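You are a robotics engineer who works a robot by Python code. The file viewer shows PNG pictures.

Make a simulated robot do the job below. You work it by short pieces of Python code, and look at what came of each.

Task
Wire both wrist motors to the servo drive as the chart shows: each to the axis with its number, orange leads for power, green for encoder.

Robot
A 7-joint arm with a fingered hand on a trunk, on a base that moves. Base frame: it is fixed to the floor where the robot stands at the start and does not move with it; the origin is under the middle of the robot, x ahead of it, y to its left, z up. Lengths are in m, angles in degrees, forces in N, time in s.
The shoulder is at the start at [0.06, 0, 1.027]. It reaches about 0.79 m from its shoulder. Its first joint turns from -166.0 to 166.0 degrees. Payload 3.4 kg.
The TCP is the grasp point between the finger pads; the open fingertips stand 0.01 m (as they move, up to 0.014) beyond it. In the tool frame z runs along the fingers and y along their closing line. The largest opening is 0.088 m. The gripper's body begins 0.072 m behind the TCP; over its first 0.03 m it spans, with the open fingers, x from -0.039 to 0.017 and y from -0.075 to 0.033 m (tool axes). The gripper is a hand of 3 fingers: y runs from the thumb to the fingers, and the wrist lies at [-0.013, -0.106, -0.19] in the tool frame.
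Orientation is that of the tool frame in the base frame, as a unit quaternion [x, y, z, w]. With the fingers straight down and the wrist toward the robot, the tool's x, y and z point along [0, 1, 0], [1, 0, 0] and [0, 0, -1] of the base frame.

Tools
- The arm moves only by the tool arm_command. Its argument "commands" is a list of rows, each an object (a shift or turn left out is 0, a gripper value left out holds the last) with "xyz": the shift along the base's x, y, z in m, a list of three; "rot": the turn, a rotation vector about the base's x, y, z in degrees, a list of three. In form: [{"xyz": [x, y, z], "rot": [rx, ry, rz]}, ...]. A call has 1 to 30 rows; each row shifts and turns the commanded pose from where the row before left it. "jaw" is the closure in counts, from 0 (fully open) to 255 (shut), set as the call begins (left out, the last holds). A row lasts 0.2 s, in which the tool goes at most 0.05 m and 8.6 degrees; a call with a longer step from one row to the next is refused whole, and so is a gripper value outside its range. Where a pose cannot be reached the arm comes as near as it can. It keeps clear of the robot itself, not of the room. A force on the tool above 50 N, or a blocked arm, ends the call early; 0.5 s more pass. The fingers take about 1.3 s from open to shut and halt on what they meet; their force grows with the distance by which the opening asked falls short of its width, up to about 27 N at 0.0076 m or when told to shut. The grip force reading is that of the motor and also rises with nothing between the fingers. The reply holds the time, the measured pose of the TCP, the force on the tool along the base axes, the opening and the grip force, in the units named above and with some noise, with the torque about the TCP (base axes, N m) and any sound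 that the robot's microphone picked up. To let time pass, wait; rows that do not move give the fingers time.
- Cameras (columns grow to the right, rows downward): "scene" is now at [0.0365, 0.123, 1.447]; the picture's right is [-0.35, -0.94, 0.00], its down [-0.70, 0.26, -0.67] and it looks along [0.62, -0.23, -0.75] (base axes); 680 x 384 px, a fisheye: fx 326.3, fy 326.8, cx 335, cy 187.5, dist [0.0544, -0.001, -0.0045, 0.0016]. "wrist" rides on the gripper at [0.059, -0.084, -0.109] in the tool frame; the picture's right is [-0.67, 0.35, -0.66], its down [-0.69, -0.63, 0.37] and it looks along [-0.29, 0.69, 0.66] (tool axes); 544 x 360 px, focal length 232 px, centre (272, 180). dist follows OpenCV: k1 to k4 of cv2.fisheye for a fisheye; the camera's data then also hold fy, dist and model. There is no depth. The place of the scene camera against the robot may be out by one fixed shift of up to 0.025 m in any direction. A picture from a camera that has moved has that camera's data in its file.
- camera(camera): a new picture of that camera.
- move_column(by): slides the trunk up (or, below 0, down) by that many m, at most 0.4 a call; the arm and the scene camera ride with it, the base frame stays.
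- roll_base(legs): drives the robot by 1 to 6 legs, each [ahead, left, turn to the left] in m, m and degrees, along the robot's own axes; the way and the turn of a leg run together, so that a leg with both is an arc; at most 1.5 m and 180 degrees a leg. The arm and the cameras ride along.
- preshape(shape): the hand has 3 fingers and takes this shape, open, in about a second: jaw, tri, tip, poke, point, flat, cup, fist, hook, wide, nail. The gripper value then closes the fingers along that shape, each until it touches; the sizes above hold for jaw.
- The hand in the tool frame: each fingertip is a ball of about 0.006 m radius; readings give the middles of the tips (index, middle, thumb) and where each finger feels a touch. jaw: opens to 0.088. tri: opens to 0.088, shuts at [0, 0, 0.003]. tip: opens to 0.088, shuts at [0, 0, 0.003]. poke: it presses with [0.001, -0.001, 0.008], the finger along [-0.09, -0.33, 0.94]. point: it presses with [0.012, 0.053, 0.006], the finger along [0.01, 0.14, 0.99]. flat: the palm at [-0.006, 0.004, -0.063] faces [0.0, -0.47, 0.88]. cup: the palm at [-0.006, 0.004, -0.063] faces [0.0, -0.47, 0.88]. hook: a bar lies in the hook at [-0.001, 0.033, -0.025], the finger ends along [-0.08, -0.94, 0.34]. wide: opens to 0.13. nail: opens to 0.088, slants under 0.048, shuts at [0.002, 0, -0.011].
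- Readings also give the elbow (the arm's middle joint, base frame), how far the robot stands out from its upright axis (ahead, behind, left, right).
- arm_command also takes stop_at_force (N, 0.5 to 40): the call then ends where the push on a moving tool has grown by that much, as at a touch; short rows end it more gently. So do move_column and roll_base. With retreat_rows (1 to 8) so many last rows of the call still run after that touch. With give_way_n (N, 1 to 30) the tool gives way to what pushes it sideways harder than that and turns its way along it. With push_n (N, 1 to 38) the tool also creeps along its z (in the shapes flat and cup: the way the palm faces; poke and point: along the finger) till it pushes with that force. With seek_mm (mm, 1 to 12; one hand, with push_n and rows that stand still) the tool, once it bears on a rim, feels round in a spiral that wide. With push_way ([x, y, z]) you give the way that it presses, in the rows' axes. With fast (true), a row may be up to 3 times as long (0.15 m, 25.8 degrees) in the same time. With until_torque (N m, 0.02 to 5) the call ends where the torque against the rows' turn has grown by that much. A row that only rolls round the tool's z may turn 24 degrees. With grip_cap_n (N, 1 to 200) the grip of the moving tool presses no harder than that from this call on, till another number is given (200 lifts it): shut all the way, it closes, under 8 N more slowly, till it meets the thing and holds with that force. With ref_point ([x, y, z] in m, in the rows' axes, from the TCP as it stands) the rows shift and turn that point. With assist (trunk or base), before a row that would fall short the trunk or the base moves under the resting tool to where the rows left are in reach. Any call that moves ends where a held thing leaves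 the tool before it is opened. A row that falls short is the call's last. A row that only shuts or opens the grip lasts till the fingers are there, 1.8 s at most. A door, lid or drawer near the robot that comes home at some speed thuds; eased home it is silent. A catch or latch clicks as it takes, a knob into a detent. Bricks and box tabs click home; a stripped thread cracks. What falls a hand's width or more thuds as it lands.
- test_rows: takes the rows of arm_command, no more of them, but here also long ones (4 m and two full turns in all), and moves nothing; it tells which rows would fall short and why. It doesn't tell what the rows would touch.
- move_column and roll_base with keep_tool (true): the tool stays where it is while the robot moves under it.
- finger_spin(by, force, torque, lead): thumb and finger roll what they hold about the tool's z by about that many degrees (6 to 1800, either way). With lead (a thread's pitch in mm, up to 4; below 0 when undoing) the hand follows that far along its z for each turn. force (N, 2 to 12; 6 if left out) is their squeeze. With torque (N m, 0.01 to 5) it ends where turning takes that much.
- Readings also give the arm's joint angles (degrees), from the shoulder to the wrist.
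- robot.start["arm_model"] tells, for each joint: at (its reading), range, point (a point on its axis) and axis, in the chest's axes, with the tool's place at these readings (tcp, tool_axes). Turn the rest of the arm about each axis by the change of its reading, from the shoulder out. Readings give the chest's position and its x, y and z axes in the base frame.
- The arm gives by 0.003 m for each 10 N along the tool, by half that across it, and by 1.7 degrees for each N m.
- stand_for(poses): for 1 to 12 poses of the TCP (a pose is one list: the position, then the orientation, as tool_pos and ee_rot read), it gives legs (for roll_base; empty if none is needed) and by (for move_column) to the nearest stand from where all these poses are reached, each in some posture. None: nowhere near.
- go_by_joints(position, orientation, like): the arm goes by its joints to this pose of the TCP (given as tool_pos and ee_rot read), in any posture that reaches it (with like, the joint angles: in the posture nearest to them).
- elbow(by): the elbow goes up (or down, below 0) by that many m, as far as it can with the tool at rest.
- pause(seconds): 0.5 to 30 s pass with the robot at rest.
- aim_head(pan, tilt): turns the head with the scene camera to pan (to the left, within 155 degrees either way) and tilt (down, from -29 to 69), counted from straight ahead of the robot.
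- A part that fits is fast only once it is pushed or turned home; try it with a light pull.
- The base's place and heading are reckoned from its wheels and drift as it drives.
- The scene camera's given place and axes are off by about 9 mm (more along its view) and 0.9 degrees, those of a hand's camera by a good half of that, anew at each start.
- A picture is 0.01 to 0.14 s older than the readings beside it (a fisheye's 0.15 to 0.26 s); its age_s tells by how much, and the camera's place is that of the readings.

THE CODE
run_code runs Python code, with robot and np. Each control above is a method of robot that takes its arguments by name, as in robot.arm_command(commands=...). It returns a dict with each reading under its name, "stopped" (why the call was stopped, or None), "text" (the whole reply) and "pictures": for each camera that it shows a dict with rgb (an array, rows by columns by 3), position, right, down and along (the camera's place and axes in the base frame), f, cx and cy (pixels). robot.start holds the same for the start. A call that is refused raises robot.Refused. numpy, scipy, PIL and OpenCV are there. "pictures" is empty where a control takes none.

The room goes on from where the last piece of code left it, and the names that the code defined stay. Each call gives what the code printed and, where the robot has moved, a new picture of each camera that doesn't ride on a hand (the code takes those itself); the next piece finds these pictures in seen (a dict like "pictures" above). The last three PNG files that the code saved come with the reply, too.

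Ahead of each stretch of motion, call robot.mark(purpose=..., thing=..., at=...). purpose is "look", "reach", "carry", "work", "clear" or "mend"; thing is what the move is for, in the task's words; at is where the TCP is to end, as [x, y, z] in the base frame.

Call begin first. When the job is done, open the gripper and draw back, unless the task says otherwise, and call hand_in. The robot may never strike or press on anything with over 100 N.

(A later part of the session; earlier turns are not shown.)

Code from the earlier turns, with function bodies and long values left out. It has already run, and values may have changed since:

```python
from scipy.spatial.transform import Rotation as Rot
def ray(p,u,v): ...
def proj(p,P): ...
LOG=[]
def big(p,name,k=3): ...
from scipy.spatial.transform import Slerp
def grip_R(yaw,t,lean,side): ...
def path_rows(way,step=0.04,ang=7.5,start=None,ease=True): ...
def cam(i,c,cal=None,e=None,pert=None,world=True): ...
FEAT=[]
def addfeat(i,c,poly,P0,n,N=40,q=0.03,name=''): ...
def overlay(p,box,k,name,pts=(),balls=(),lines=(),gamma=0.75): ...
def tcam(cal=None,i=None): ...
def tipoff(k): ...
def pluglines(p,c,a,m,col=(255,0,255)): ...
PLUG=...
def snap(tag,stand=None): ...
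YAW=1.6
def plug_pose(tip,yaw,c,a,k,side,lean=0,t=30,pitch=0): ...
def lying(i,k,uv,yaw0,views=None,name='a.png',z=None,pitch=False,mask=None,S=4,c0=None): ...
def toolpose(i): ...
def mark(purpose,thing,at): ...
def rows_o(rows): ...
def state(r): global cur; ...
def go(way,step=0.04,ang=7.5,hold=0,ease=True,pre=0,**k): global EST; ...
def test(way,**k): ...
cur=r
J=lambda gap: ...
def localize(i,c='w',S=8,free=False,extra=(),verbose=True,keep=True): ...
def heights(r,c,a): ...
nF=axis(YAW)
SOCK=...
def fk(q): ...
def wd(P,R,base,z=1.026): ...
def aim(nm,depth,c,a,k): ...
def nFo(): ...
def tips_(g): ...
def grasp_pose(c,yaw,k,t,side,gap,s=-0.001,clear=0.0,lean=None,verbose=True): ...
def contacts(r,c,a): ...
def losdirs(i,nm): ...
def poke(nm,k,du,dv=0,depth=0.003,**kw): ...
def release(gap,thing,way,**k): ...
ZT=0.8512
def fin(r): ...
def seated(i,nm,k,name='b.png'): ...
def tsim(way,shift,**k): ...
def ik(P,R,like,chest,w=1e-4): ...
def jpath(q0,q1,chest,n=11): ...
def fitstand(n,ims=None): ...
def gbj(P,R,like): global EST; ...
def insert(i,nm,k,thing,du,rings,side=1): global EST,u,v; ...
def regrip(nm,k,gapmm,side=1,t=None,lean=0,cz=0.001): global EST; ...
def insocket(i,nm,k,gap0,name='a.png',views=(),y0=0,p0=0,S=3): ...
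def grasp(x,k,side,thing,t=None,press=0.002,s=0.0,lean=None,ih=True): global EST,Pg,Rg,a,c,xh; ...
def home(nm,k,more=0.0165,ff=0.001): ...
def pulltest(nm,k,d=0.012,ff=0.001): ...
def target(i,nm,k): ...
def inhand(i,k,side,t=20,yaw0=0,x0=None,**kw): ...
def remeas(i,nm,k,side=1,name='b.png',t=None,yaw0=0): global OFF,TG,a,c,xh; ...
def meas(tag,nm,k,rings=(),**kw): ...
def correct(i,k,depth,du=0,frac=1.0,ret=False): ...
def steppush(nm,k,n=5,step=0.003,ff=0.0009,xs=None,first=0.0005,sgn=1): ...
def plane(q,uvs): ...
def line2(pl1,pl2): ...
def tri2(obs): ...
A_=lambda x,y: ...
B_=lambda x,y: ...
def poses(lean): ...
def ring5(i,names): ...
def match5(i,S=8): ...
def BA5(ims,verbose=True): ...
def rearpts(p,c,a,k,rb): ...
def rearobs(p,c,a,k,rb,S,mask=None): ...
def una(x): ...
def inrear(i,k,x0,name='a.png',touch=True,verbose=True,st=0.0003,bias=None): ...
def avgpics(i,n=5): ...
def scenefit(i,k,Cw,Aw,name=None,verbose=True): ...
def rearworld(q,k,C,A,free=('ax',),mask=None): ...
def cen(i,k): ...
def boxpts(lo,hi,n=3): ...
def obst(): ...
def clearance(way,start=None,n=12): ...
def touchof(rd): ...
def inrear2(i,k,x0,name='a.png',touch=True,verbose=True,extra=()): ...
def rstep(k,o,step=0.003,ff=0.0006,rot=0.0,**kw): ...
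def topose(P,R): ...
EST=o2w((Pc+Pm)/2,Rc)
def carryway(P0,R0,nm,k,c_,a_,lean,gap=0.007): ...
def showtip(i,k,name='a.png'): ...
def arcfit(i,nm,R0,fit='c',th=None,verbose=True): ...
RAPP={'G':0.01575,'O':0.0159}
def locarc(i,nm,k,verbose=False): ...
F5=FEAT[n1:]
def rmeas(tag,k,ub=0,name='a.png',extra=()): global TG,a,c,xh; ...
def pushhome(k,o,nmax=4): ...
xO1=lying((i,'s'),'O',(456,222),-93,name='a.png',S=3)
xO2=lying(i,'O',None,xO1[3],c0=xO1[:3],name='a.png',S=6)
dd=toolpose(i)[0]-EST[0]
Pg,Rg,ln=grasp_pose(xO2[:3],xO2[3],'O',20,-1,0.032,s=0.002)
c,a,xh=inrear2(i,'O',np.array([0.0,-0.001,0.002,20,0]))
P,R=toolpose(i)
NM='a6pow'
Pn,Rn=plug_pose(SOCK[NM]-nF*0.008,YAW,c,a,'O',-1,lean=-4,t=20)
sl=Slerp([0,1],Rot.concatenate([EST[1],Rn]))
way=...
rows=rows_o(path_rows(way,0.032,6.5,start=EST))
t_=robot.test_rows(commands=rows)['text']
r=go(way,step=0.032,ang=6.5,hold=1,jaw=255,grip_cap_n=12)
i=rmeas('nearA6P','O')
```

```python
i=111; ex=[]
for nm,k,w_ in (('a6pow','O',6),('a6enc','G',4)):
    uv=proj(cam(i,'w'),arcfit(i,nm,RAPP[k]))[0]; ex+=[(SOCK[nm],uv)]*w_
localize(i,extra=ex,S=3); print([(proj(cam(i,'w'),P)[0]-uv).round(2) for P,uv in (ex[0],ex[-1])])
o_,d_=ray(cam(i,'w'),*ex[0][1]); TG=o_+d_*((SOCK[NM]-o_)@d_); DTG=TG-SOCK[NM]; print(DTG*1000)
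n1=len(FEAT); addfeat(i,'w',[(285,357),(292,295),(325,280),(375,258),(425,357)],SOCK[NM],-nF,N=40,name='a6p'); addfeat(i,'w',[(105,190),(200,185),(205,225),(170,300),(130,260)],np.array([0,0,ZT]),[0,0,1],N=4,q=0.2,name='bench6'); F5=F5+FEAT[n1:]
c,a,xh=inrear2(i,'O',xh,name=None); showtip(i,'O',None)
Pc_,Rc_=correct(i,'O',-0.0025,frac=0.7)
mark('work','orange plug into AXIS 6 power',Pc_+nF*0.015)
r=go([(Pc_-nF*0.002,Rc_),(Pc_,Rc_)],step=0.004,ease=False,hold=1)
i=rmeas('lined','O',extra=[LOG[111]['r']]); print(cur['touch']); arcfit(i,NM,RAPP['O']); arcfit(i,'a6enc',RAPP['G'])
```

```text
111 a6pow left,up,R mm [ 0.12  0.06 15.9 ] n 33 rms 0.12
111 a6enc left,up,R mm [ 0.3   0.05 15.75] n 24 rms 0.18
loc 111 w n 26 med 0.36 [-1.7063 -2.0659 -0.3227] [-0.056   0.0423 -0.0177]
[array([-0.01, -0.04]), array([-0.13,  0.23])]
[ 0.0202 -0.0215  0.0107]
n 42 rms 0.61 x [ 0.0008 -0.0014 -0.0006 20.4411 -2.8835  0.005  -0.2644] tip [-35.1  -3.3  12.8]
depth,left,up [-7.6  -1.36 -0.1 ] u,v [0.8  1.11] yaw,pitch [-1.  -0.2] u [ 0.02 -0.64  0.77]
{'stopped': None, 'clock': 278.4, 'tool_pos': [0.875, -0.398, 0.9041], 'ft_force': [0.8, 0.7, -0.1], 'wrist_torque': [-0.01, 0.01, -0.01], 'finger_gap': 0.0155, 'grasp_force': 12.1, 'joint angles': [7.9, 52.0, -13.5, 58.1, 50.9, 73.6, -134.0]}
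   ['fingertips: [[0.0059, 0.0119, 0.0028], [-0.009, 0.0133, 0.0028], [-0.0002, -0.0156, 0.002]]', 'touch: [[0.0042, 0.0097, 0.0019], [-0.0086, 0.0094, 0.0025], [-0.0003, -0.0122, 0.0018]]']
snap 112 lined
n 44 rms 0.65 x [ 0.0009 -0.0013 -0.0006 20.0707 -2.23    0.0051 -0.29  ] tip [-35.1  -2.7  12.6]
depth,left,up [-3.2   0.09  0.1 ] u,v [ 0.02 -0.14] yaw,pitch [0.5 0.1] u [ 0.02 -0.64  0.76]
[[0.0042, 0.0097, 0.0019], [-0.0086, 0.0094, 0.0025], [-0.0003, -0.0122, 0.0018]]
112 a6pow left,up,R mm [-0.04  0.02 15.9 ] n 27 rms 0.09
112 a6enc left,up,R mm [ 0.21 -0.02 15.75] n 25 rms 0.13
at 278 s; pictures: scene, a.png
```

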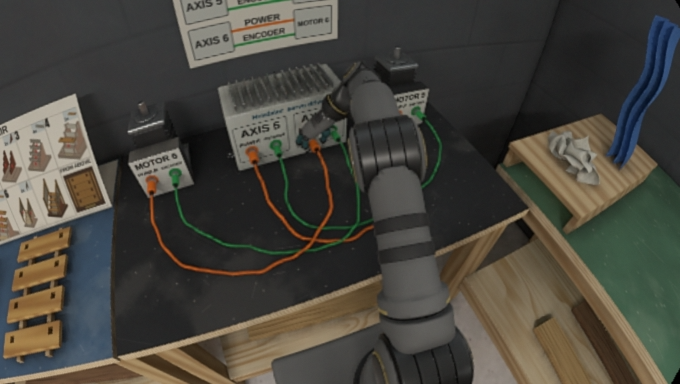

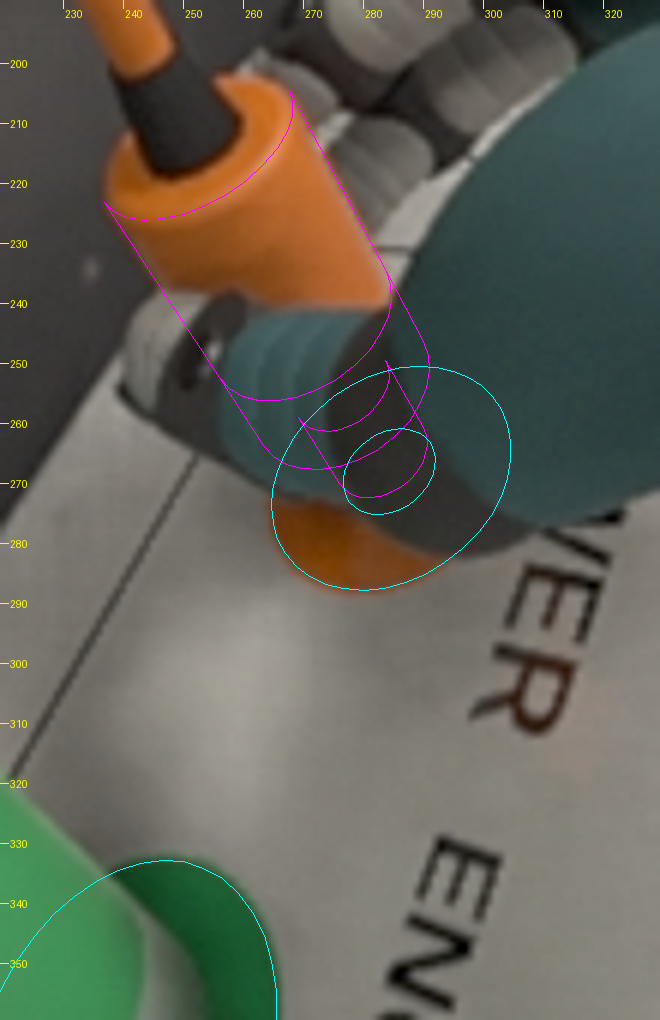

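```python
r=go([(EST[0]+nF*0.0065,EST[1])],step=0.0022,ease=False,hold=2); f=fin(r); print(np.round(f,1))
i=rmeas('poke','O'); o=cen(i,'O')
if o[0]>0.0015 and f[0]<3.5: o,f,sn,i=pushhome('O',o)
```

```text
{'stopped': None, 'clock': 279.7, 'tool_pos': [0.8811, -0.3979, 0.9061], 'ft_force': [-2.0, 0.2, -1.2], 'wrist_torque': [0.0, -0.02, 0.0], 'finger_gap': 0.0156, 'grasp_force': 12.3, 'joint angles': [8.2, 54.0, -13.4, 54.6, 50.8, 74.6, -132.6]}
   ['mean force: [-1.71, -0.35, -0.44]', 'fingertips: [[0.0059, 0.0119, 0.0028], [-0.009, 0.0133, 0.0028], [-0.0002, -0.0156, 0.002]]', 'touch: [[0.0059, 0.0088, 0.0022], [-0.0085, 0.008, 0.0028], [0.0001, -0.012, 0.0025]]']
[ 1.7 -0.3 -0.4]
snap 113 poke
n 44 rms 0.67 x [ 0.0011 -0.0014 -0.0007 20.1503 -2.9624  0.005  -0.2373] tip [-34.9  -3.4  12.5]
depth,left,up [ 2.58 -0.95  0.68] u,v [1.13 0.28] yaw,pitch [-0.2  0.1] u [ 0.02 -0.64  0.76]
   centre: depth,left,up [ 2.6 -0.8  0.6] c [ 1.1 -1.4 -0.7]
{'stopped': None, 'clock': 280.5, 'tool_pos': [0.8832, -0.3993, 0.9061], 'ft_force': [-5.1, -0.7, -1.0], 'wrist_torque': [-0.01, -0.01, 0.01], 'finger_gap': 0.0138, 'grasp_force': 18.2, 'joint angles': [8.6, 55.8, -13.3, 51.4, 50.5, 76.0, -132.3]}
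   ['mean force: [-3.82, -0.17, -0.69]', 'fingertips: [[0.0053, 0.0127, 0.0039], [-0.0102, 0.0128, 0.003], [0.0001, -0.015, 0.0026]]', 'touch: [[0.0059, 0.009, 0.003], [-0.0085, 0.0093, 0.0029], [0.0001, -0.0118, 0.0023]]']
F [ 3.8 -0.  -0.7]
snap 114 step
n 44 rms 0.68 x [ 0.0015 -0.0008 -0.0005 19.282  -3.3386  0.005  -0.3708] tip [-34.7  -3.   12.2]
depth,left,up [ 5.71 -0.12  0.46] u,v [ 0.43 -0.21] yaw,pitch [0.5 1. ] u [ 0.02 -0.65  0.76]
   centre: depth,left,up [ 5.7 -0.5 -0.2] c [ 1.5 -0.8 -0.5]
{'stopped': None, 'clock': 281.4, 'tool_pos': [0.8859, -0.3982, 0.9046], 'ft_force': [-8.4, -0.2, -1.2], 'wrist_torque': [0.01, 0.04, 0.0], 'finger_gap': 0.0137, 'grasp_force': 17.5, 'joint angles': [8.8, 57.0, -13.2, 49.1, 50.2, 77.1, -131.7]}
   ['mean force: [-7.48, -0.3, -0.91]', 'fingertips: [[0.0071, 0.0136, 0.0036], [-0.0102, 0.0128, 0.003], [0.0001, -0.015, 0.0026]]', 'touch: [[0.0061, 0.0102, 0.0038], [-0.009, 0.0087, 0.0036], [0.0008, -0.0122, 0.0012]]']
F [ 7.5 -0.  -0.9]
snap 115 step
n 45 rms 0.7 x [ 0.0022 -0.0005 -0.0005 20.3763 -3.7282  0.005  -0.3972] tip [-33.7  -3.   12.8]
depth,left,up [6.93 0.1  0.35] u,v [ 0.21 -0.3 ] yaw,pitch [ 0.5 -0.2] u [ 0.02 -0.65  0.76]
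   centre: depth,left,up [ 6.9 -0.3  0.5] c [ 2.2 -0.5 -0.5]
{'stopped': None, 'clock': 282.5, 'tool_pos': [0.8884, -0.3986, 0.9064], 'ft_force': [-13.4, 0.7, -2.2], 'wrist_torque': [0.02, 0.01, 0.05], 'finger_gap': 0.0137, 'grasp_force': 18.1, 'joint angles': [9.1, 58.2, -13.1, 47.0, 50.2, 77.9, -131.0]}
   ['mean force: [-12.55, 1.01, -1.03]', 'fingertips: [[0.0051, 0.0133, 0.0041], [-0.0102, 0.0128, 0.003], [0.0001, -0.015, 0.0026]]', 'touch: [[0.0044, 0.0099, 0.0032], [-0.0085, 0.0099, 0.0035], [0.0012, -0.0111, 0.0017]]']
F [12.5  1.5 -1. ]
snap 116 step
n 46 rms 0.63 x [ 0.0023 -0.0001 -0.0004 20.6698 -3.6578  0.0049 -0.3924] tip [-33.5  -2.6  13.1]
depth,left,up [ 8.49  0.5  -0.2 ] u,v [-0.48 -0.24] yaw,pitch [ 0.7 -0.7] u [ 0.02 -0.65  0.76]
   centre: depth,left,up [ 8.5 -0.   0.3] c [ 2.3 -0.1 -0.4]
{'stopped': None, 'clock': 283.4, 'tool_pos': [0.8912, -0.3993, 0.9069], 'ft_force': [-10.9, 2.0, 0.0], 'wrist_torque': [-0.01, -0.03, 0.01], 'finger_gap': 0.0137, 'grasp_force': 17.9, 'joint angles': [9.3, 59.4, -13.0, 44.9, 50.1, 78.3, -130.6]}
   ['mean force: [-11.3, 1.33, -1.19]', 'fingertips: [[0.0051, 0.0133, 0.0041], [-0.0102, 0.0128, 0.003], [0.0001, -0.015, 0.0026]]', 'touch: [[0.0047, 0.01, 0.0025], [-0.009, 0.0108, 0.0032], [0.0004, -0.0108, 0.0025]]', 'heard: snap']
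F [11.2  1.8 -1.2]
snap 117 step
n 46 rms 0.7 x [ 0.002   0.     -0.0004 19.7916 -2.803   0.005  -0.4809] tip [-34.   -1.9  12.5]
depth,left,up [12.29  0.85 -0.06] u,v [-0.61 -0.6 ] yaw,pitch [1.8 0.3] u [ 0.02 -0.66  0.75]
   centre: depth,left,up [12.3 -0.4 -0.3] c [ 2.   0.  -0.4]
at 283 s; pictures: scene, a.png
```

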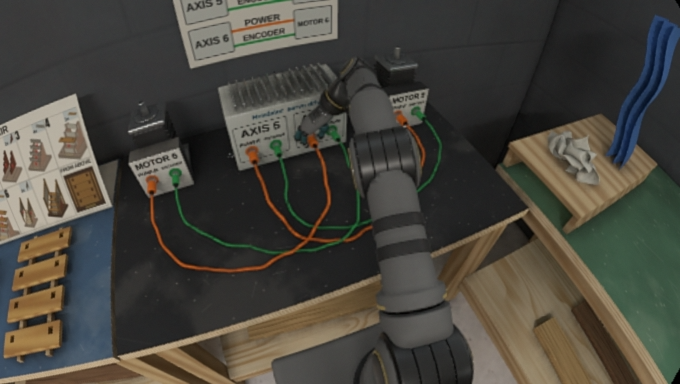

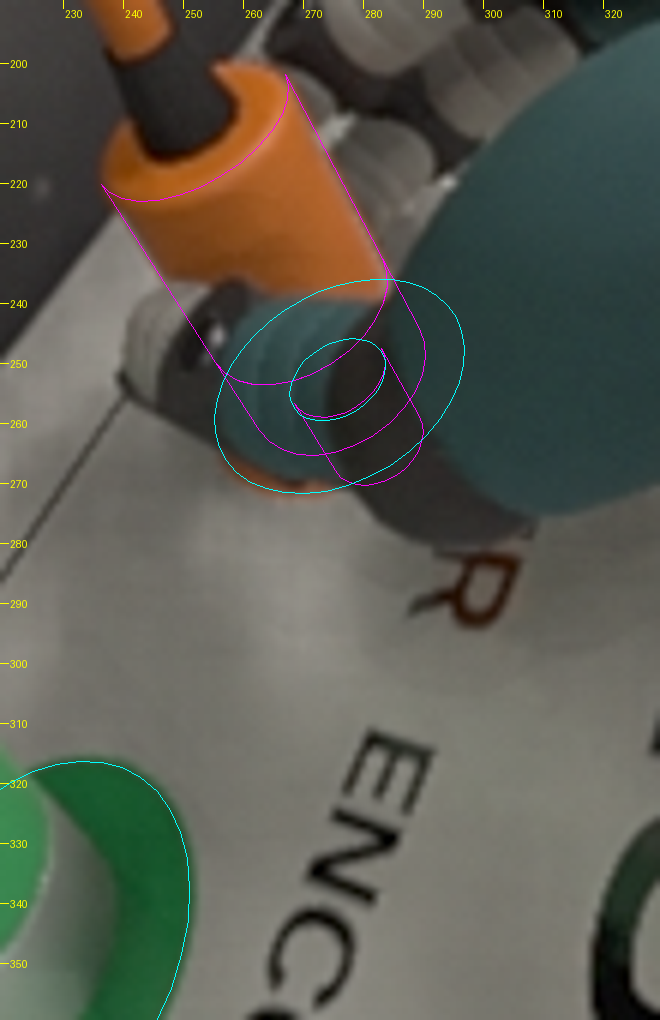

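```python
r=go([(EST[0]+nF*0.0015,EST[1])],step=0.0025,ease=False,hold=2); print('F',np.round(fin(r),1)); i=rmeas('seat','O',name=None)
i=pulltest(NM,'O',d=0.0098,ff=-0.0005); rmeas(i,'O',name=None)
# way back: up, out and to the right, where the head sees all eight plugs
Rend=grip_R(-35,15,0,-1); Pend=np.array([0.70,-0.47,1.03]); sl=Slerp([0,1],Rot.concatenate([EST[1],Rend]))
way=[(EST[0]+[-0.006,-0.001,0.018],EST[1]),(EST[0]+[-0.045,-0.008,0.05],sl(0.15)),(Pend,Rend)]
clearance(way); test(way,step=0.04)
qq,e=ik(Pend,Rend,cur['joint angles'],np.array([0.259,-0.37,1.028])); pts=fk(qq)[2]+[0.259,-0.37,1.028]; print(qq.round(0),e,proj(cam(i,'s'),np.vstack([pts[3],pts[5],Pend,SOCK['a6enc'],SOCK['m5pow']])).round(0))
```

```text
{'stopped': None, 'clock': 284.1, 'tool_pos': [0.8917, -0.3992, 0.9069], 'ft_force': [-15.6, 1.8, -1.8], 'wrist_torque': [-0.01, 0.0, 0.02], 'finger_gap': 0.0133, 'grasp_force': 17.5, 'joint angles': [9.3, 59.9, -13.0, 44.2, 50.1, 78.5, -130.3]}
   ['mean force: [-14.22, 2.13, -1.58]', 'fingertips: [[0.0051, 0.0133, 0.0041], [-0.0102, 0.0128, 0.003], [0.0001, -0.015, 0.0026]]', 'touch: [[0.004, 0.0104, 0.0026], [-0.0093, 0.0108, 0.0031], [0.0015, -0.0116, 0.0018]]']
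F [14.1  2.7 -1.6]
snap 118 seat
n 46 rms 0.62 x [ 0.0026 -0.0001 -0.0009 19.5467 -3.471   0.005  -0.5248] tip [-33.4  -2.4  11.9]
depth,left,up [12.06  0.35  0.43] u,v [ 0.09 -0.55] yaw,pitch [1.1 0.6] u [ 0.02 -0.66  0.75]
{'stopped': None, 'clock': 285.6, 'tool_pos': [0.89, -0.3982, 0.9048], 'ft_force': [6.9, 0.1, -0.9], 'wrist_torque': [0.01, -0.02, -0.13], 'finger_gap': 0.0139, 'grasp_force': 18.3, 'joint angles': [9.0, 56.6, -12.9, 49.9, 50.2, 76.3, -132.3]}
   ['mean force: [4.94, 0.03, -0.66]', 'fingertips: [[0.0048, 0.012, 0.0027], [-0.0102, 0.0128, 0.003], [-0.0031, -0.0149, 0.0021]]', 'touch: [[0.0045, 0.0083, 0.0023], [-0.0102, 0.0104, 0.0026], [-0.0021, -0.0124, 0.0015]]']
force in,left,up [-4.9 -0.2 -0.7]
snap 119 pull
n 45 rms 0.64 x [-0.0004 -0.0011 -0.0011 20.5443 -1.1318  0.005  -0.6239] tip [-36.3  -1.8  12.3]
depth,left,up [11.32  0.15  0.68] u,v [ 0.41 -0.56] yaw,pitch [ 3.  -0.1] u [ 0.02 -0.66  0.75]
clearance mm [ 11  14  20  28  36  45  53  60  66  73  80  87  93 100 106 113 119 126 133 140 147 155 162 170 177]
8 every row is in reach
[  13.   -1.  -16.  111.   42.   59. -108.] 0.00023057063640585795 [[523. 221.]
 [450.  78.]
 [372. 146.]
 [332. 130.]
 [397. 115.]]
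at 286 s; pictures: scene, b.png
```

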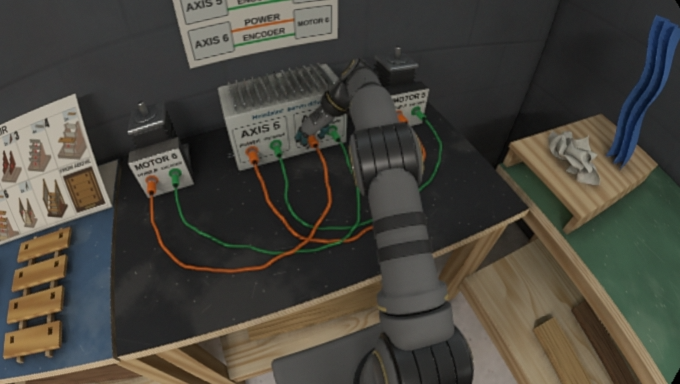

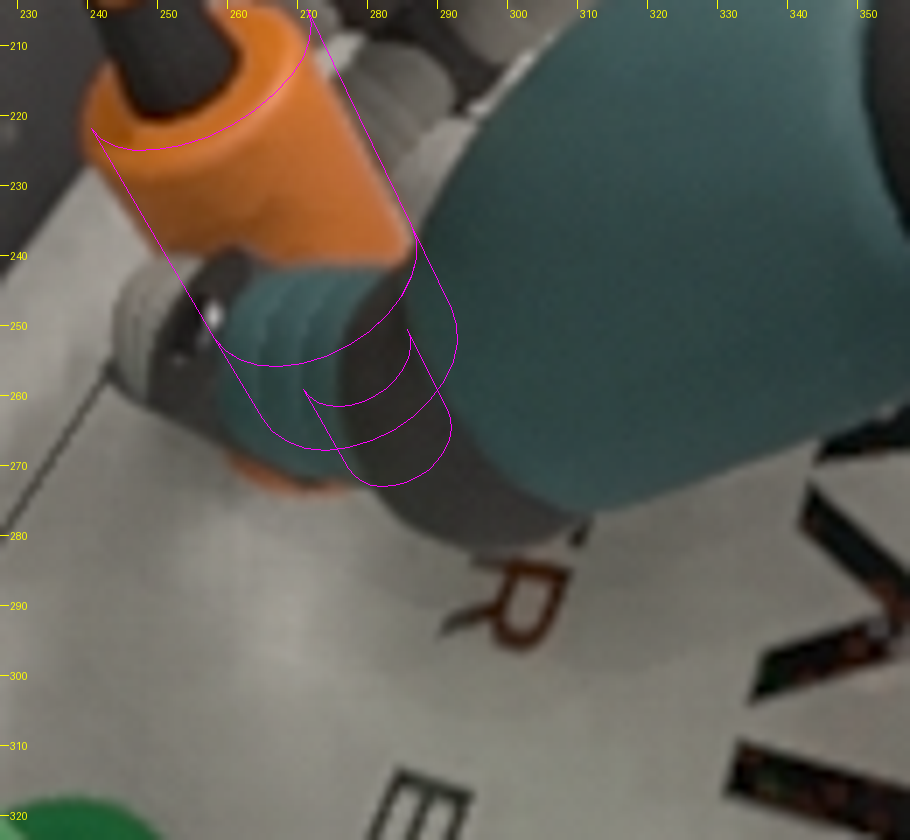

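```python
for Pend,yw in (((0.72,-0.60,1.0),-20),((0.72,-0.60,1.0),-40),((0.70,-0.58,1.0),-30),((0.74,-0.56,0.99),-20)):
    Pend=np.array(Pend); Rend=grip_R(yw,15,0,-1); q=dict(tcam(i=119)); M=Rend.as_matrix(); q.update(position=Pend+M@q['position'],right=M@q['right'],down=M@q['down'],along=M@q['along'])
    qq,e=ik(Pend,Rend,cur['joint angles'],np.array([0.259,-0.37,1.028])); pts=fk(qq)[2]+[0.259,-0.37,1.028]
    print(Pend,yw,qq.round(0),'scene',proj(cam(119,'s'),np.vstack([pts[3],pts[5],Pend])).round(0).tolist(),'wrist',{nm:proj(q,SOCK[nm])[0].round(0).tolist() for nm in ('m6pow','a5pow','a6pow','a6enc','m5pow','m5enc')})
```

```text
[ 0.72 -0.6   1.  ] -20 [  25.   29.  -26.   80.   51.   86. -134.] scene [[477.0, 147.0], [500.0, 73.0], [422.0, 138.0]] wrist {'m6pow': [320.0, 39.0], 'a5pow': [312.0, 109.0], 'a6pow': [306.0, 167.0], 'a6enc': [303.0, 198.0], 'm5pow': [290.0, 332.0], 'm5enc': [284.0, 392.0]}
[ 0.72 -0.6   1.  ] -40 [  19.   21.  -29.   92.   53.   70. -121.] scene [[481.0, 153.0], [498.0, 82.0], [422.0, 138.0]] wrist {'m6pow': [276.0, -60.0], 'a5pow': [283.0, 44.0], 'a6pow': [288.0, 117.0], 'a6enc': [290.0, 151.0], 'm5pow': [300.0, 275.0], 'm5enc': [303.0, 320.0]}
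[ 0.7  -0.58  1.  ] -30 [  20.   18.  -28.   95.   50.   75. -129.] scene [[486.0, 157.0], [499.0, 85.0], [418.0, 145.0]] wrist {'m6pow': [305.0, 7.0], 'a5pow': [304.0, 91.0], 'a6pow': [303.0, 157.0], 'a6enc': [303.0, 189.0], 'm5pow': [303.0, 317.0], 'm5enc': [302.0, 369.0]}
[ 0.74 -0.56  0.99] -20 [  20.   27.  -24.   85.   51.   80. -131.] scene [[466.0, 146.0], [475.0, 74.0], [400.0, 139.0]] wrist {'m6pow': [319.0, 39.0], 'a5pow': [310.0, 114.0], 'a6pow': [303.0, 179.0], 'a6enc': [300.0, 214.0], 'm5pow': [283.0, 373.0], 'm5enc': [275.0, 448.0]}
at 286 s; pictures: none, as the robot has not moved
```

```python
Rend=grip_R(-48,15,0,-1); Pend=np.array([0.72,-0.62,1.01]); sl=Slerp([0,1],Rot.concatenate([EST[1],Rend]))
way=[(EST[0]+[-0.006,-0.001,0.018],EST[1]),(EST[0]+[-0.04,-0.015,0.055],sl(0.12)),(Pend,Rend)]
rows=rows_o(path_rows(way,0.035,start=EST)); t_=robot.test_rows(commands=rows)['text']; print(len(rows),t_[:100]); assert 'every row' in t_
cum=np.cumsum([r_['xyz'] for r_ in rows],0); m=int(np.argmax(cum[:,2]>0.05))+1; print(m,cum[m-1])
mark('clear','orange lead in AXIS 6 power',Pend)
r=robot.arm_command(commands=[dict(xyz=[0,0,0])]*2,jaw=J(0.032),grip_cap_n=200); state(r)
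r=robot.arm_command(commands=rows[:m]); state(r)
r=robot.arm_command(commands=rows[m:],jaw=0); state(r); EST=(Pend,Rend)
i=snap('end'); localize(i); localize(i,'s')
def allplugs(q):
    L=[]
    for nm in SOCK:
        k='O' if 'pow' in nm else 'G'
        if (SOCK[nm]-q['position'])@q['along']>0.05: L+=pluglines(q,SOCK[nm]-nF*(tipoff(k)-0.0125),nF,PLUG[k])[:2]
    return L
q=cam(i,'s'); overlay(q,(110,0,470,290),4,'a.png'); overlay(q,(130,90,440,210),5,'b.png',lines=allplugs(q))
q=cam(i,'w'); u_,v_=proj(q,SOCK['a6pow'])[0].astype(int); overlay(q,(u_-70,max(v_-90,0),u_+60,v_+60),7,'c.png',lines=allplugs(q))
```

```text
10 every row is in reach
fingertips at the last pose, as now bent (base frame): [[0.727, -0.605, 1.005]
3 [-0.0493 -0.0218  0.0606]
{'stopped': None, 'clock': 287.4, 'tool_pos': [0.8875, -0.3994, 0.9061], 'ft_force': [0.0, 1.1, 0.0], 'wrist_torque': [0.0, -0.02, -0.01], 'finger_gap': 0.0307, 'grasp_force': 0.0, 'joint angles': [9.0, 56.5, -12.9, 50.0, 50.2, 76.4, -132.4]}
   ['mean force: [1.27, 0.34, -0.27]', 'fingertips: [[0.0046, 0.0217, 0.0024], [-0.0091, 0.022, 0.0028], [0.0006, -0.0237, 0.0027]]']
{'stopped': None, 'clock': 288.6, 'tool_pos': [0.8358, -0.4208, 0.9662], 'ft_force': [-0.3, 0.0, 0.5], 'wrist_torque': [0.03, -0.01, 0.0], 'finger_gap': 0.0308, 'grasp_force': 0.1, 'joint angles': [8.9, 36.8, -14.9, 72.5, 49.7, 72.6, -129.8]}
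   ['fingertips: [[0.0046, 0.0217, 0.0024], [-0.0091, 0.022, 0.0028], [0.0006, -0.0237, 0.0027]]']
{'stopped': None, 'clock': 291.2, 'tool_pos': [0.7204, -0.617, 1.0088], 'ft_force': [0.0, -0.6, -0.6], 'wrist_torque': [0.03, -0.03, -0.02], 'finger_gap': 0.0823, 'grasp_force': 0.1, 'joint angles': [23.1, 20.9, -27.6, 90.4, 52.3, 66.3, -115.2]}
   ['fingertips: [[0.0052, 0.0463, 0.0024], [-0.0089, 0.0497, 0.0031], [0.0001, -0.0496, 0.0011]]']
snap 120 end
loc 120 w n 77 med 0.26 [-0.6157  0.7711  0.0214] [ 0.0381  0.0805 -0.0914]
loc 120 s n 149 med 0.15 [0.6901 1.158  0.0016] [0.0181 0.0067 0.0255]
at 291 s; pictures: scene, a.png, b.png, c.png
```

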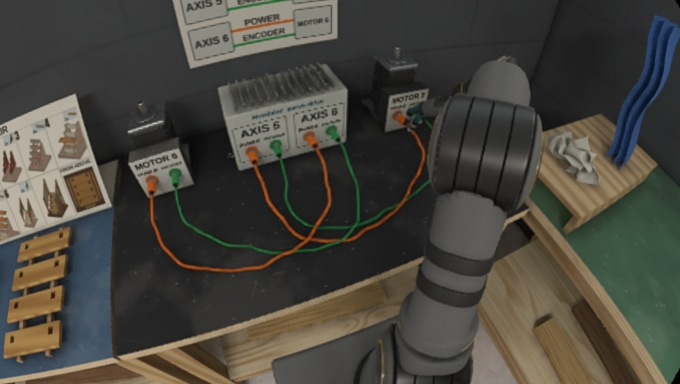

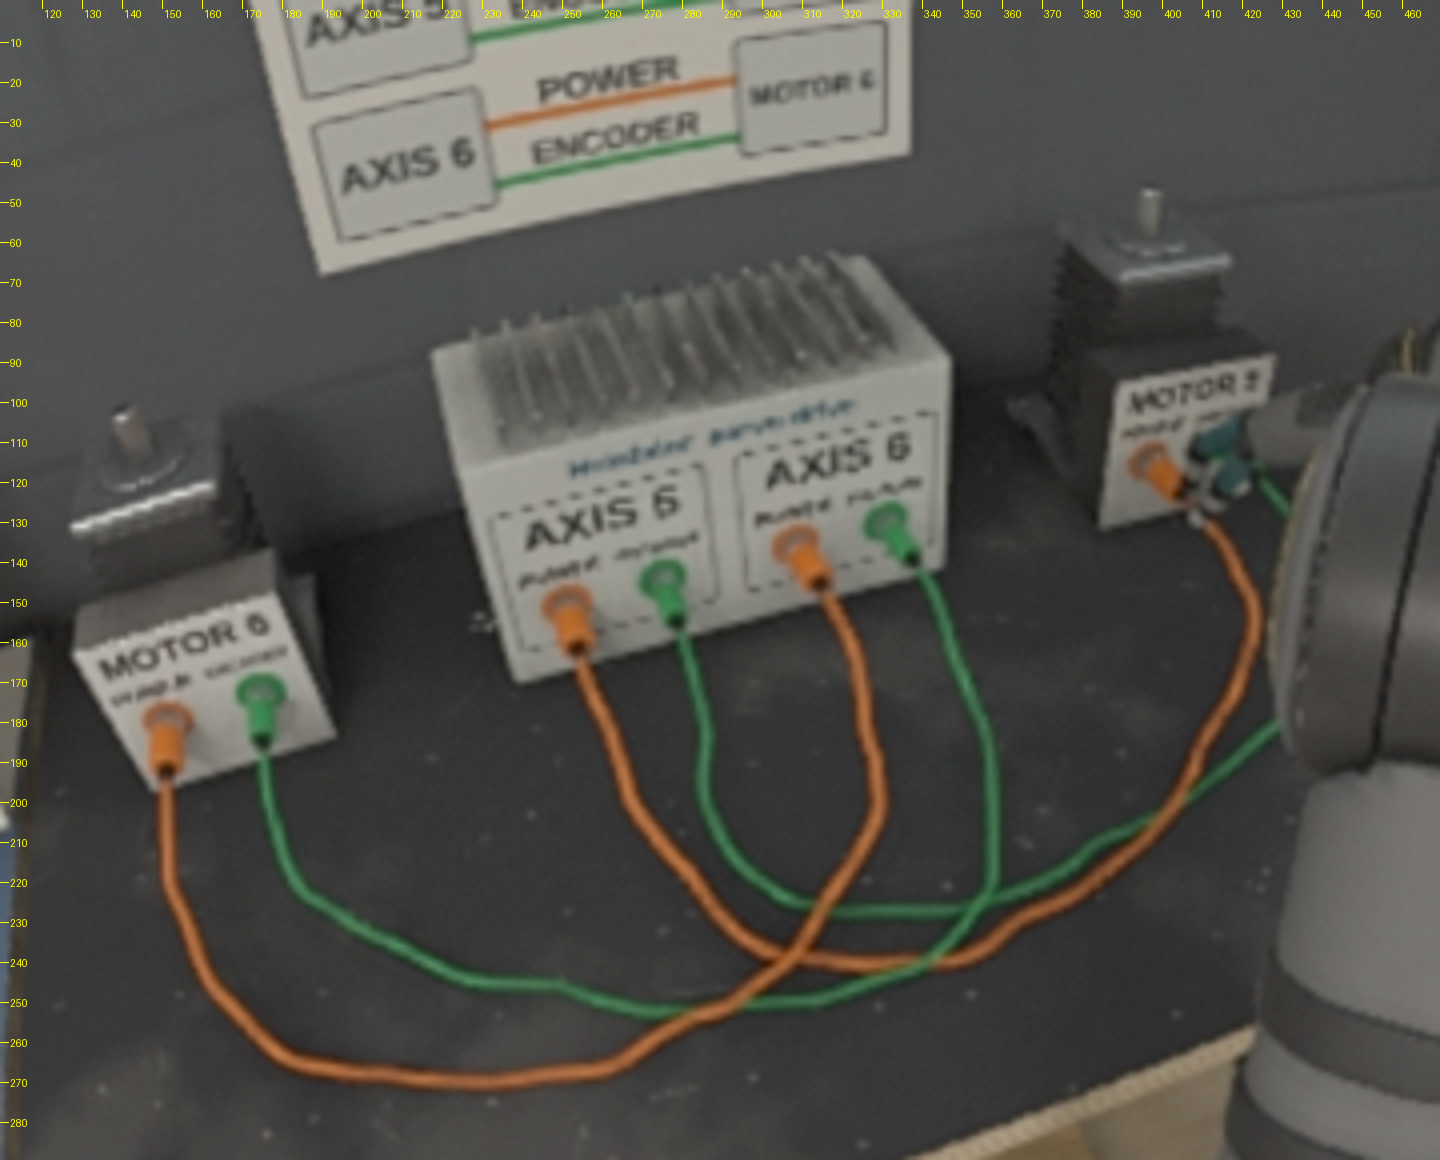

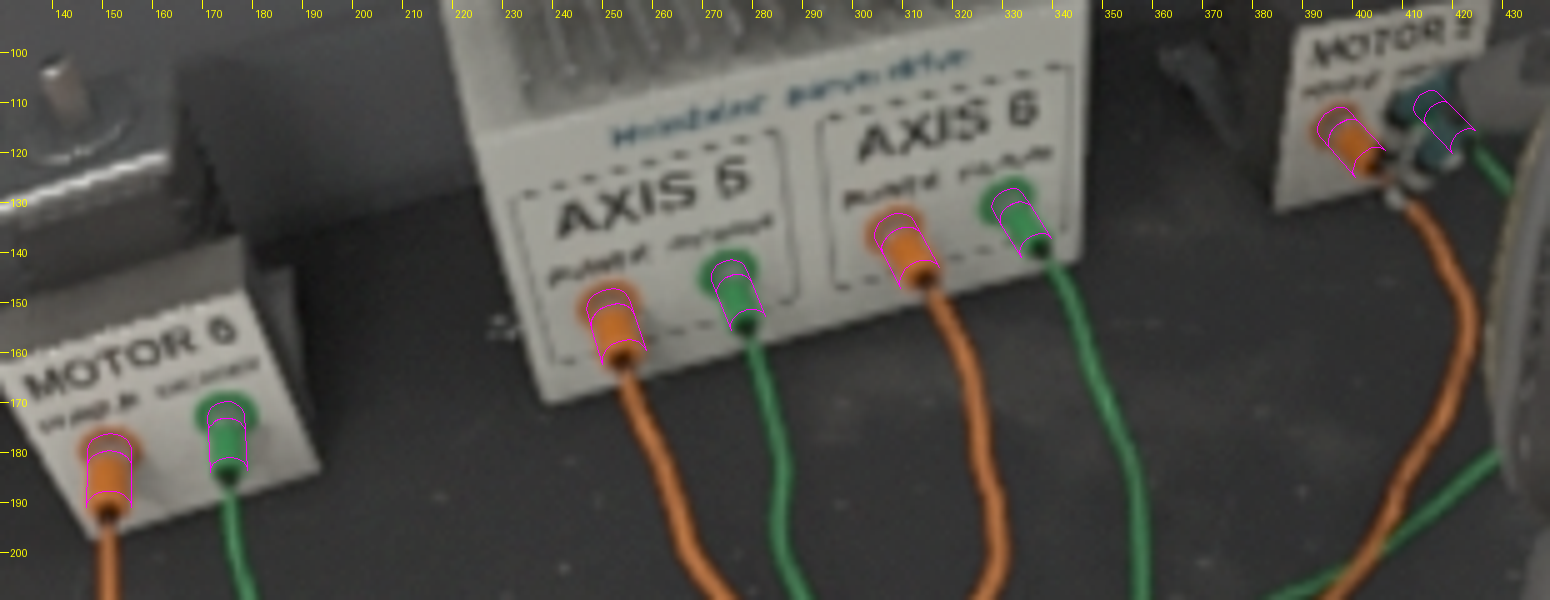

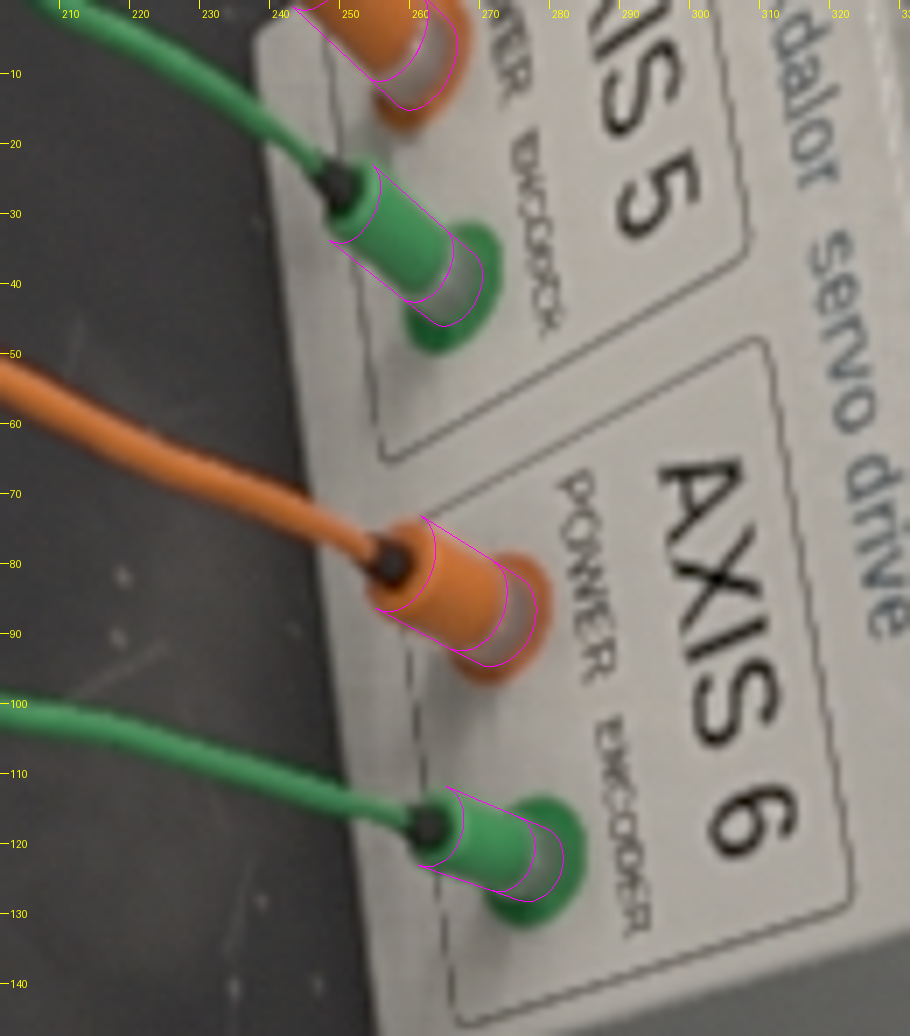

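```python
q=cam(120,'w'); big(q,'a.png',2); u_,v_=proj(q,SOCK['m5enc'])[0].astype(int); overlay(q,(u_-60,v_-70,u_+50,min(v_+40,360)),8,'b.png',lines=allplugs(q))
big(cam(120,'s'),'c.png',2); print(cur['text'])
```

```text
clock: 291.2
tool_pos: [0.7204, -0.617, 1.0088]
ee_rot: [0.397, 0.908, -0.052, 0.119]
ft_force: [0.0, -0.6, -0.6]
wrist_torque: [0.03, -0.03, -0.02]
finger_gap: 0.0823
grasp_force: 0.1
shape: jaw
fingertips: [[0.0052, 0.0463, 0.0024], [-0.0089, 0.0497, 0.0031], [0.0001, -0.0496, 0.0011]]
joint angles: [23.1, 20.9, -27.6, 90.4, 52.3, 66.3, -115.2]
elbow: [0.4234, -0.4253, 1.2613]
joints allow a turn about the tool's z of: [60.0, -100.0]
trunk travel left (down, up): [-0.504, 0.086]
robot x, y, heading: [0.2607, -0.3683, 1.0]
stands out: [0.516, 0.274, 0.28, 0.351]
chest position: [0.2562, -0.3675, 1.0307]
chest axes: [[0.9999, 0.0158, 0.0003], [-0.0158, 0.9999, -0.0001], [-0.0003, 0.0001, 1.0]]
head pan, tilt: [-20.2, 48.3]
at 291 s; pictures: a.png, b.png, c.png
```

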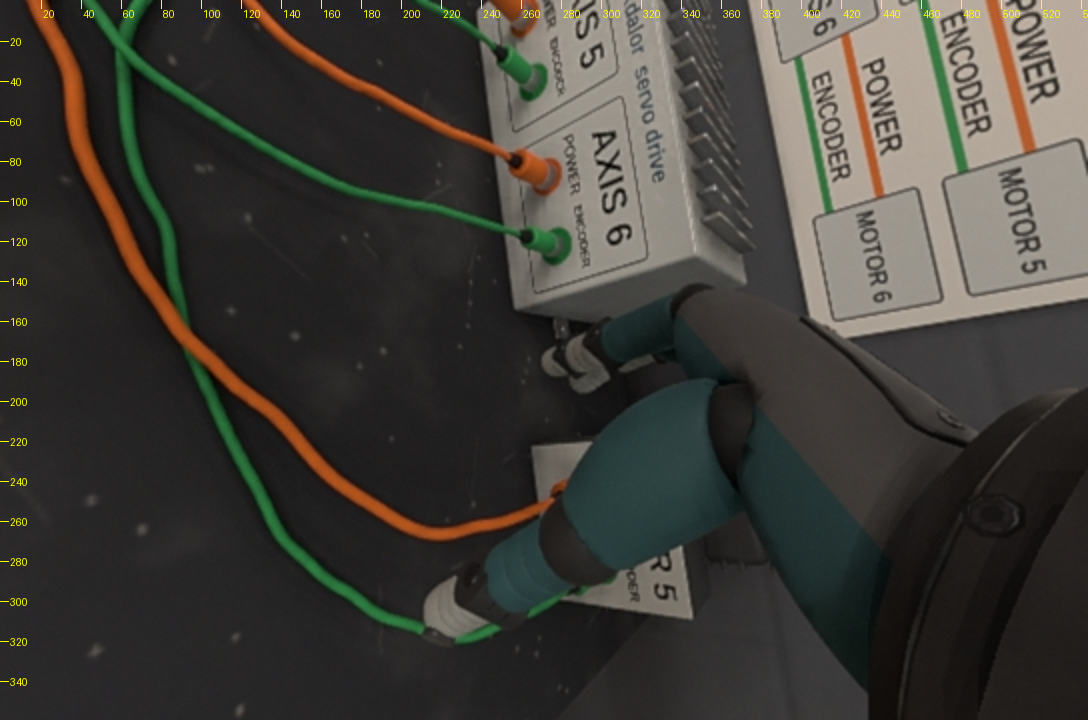

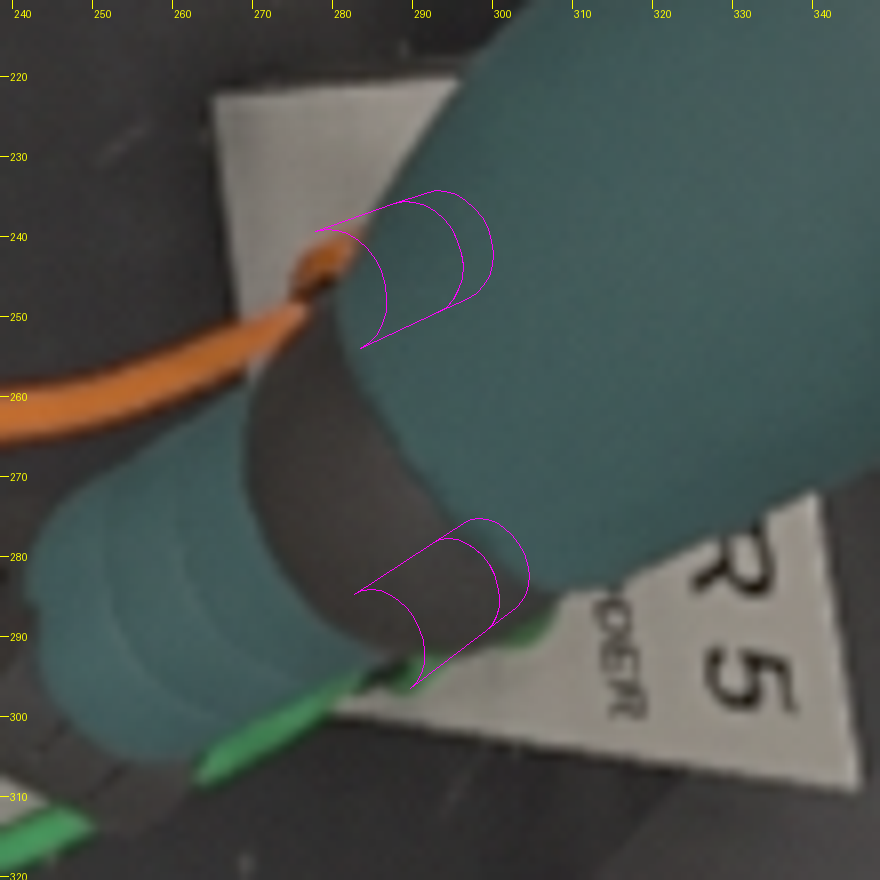

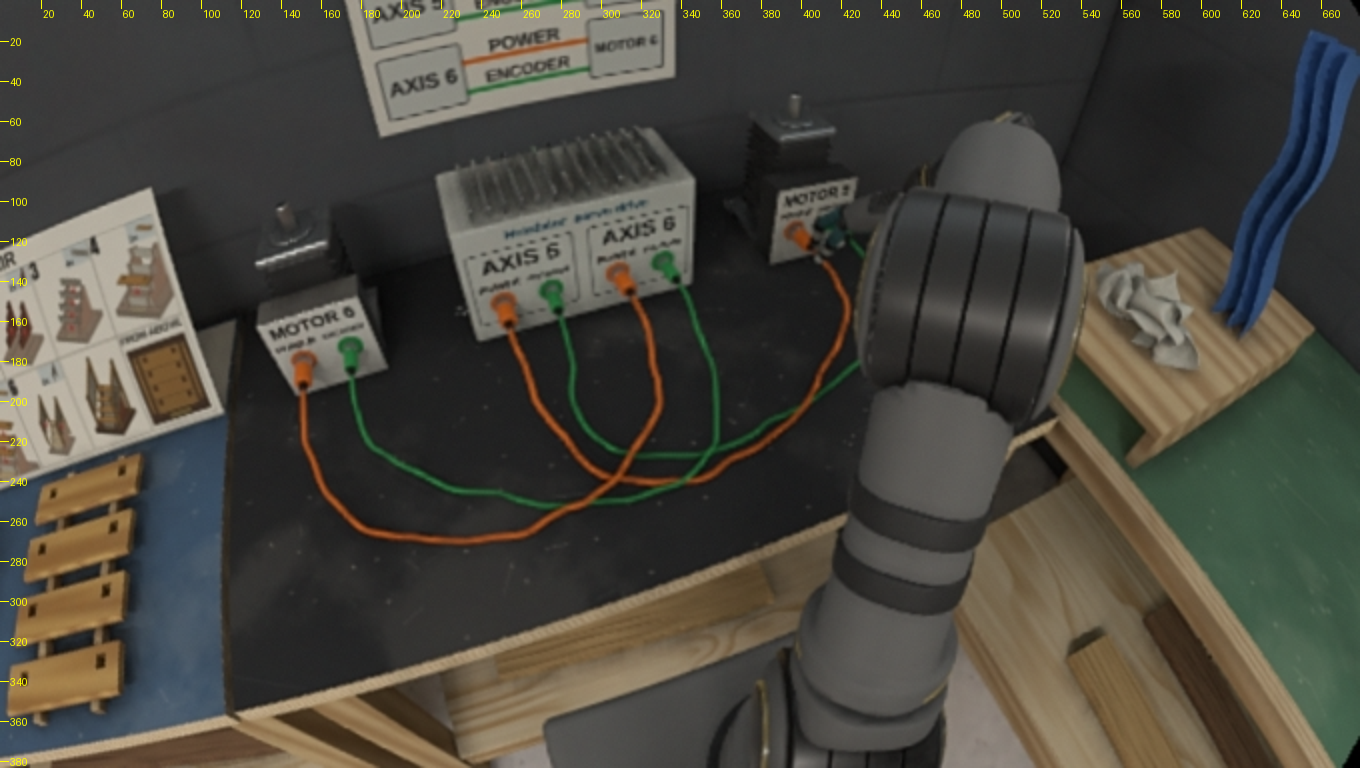

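Request:
hand_in()

```text
Handed in.
```

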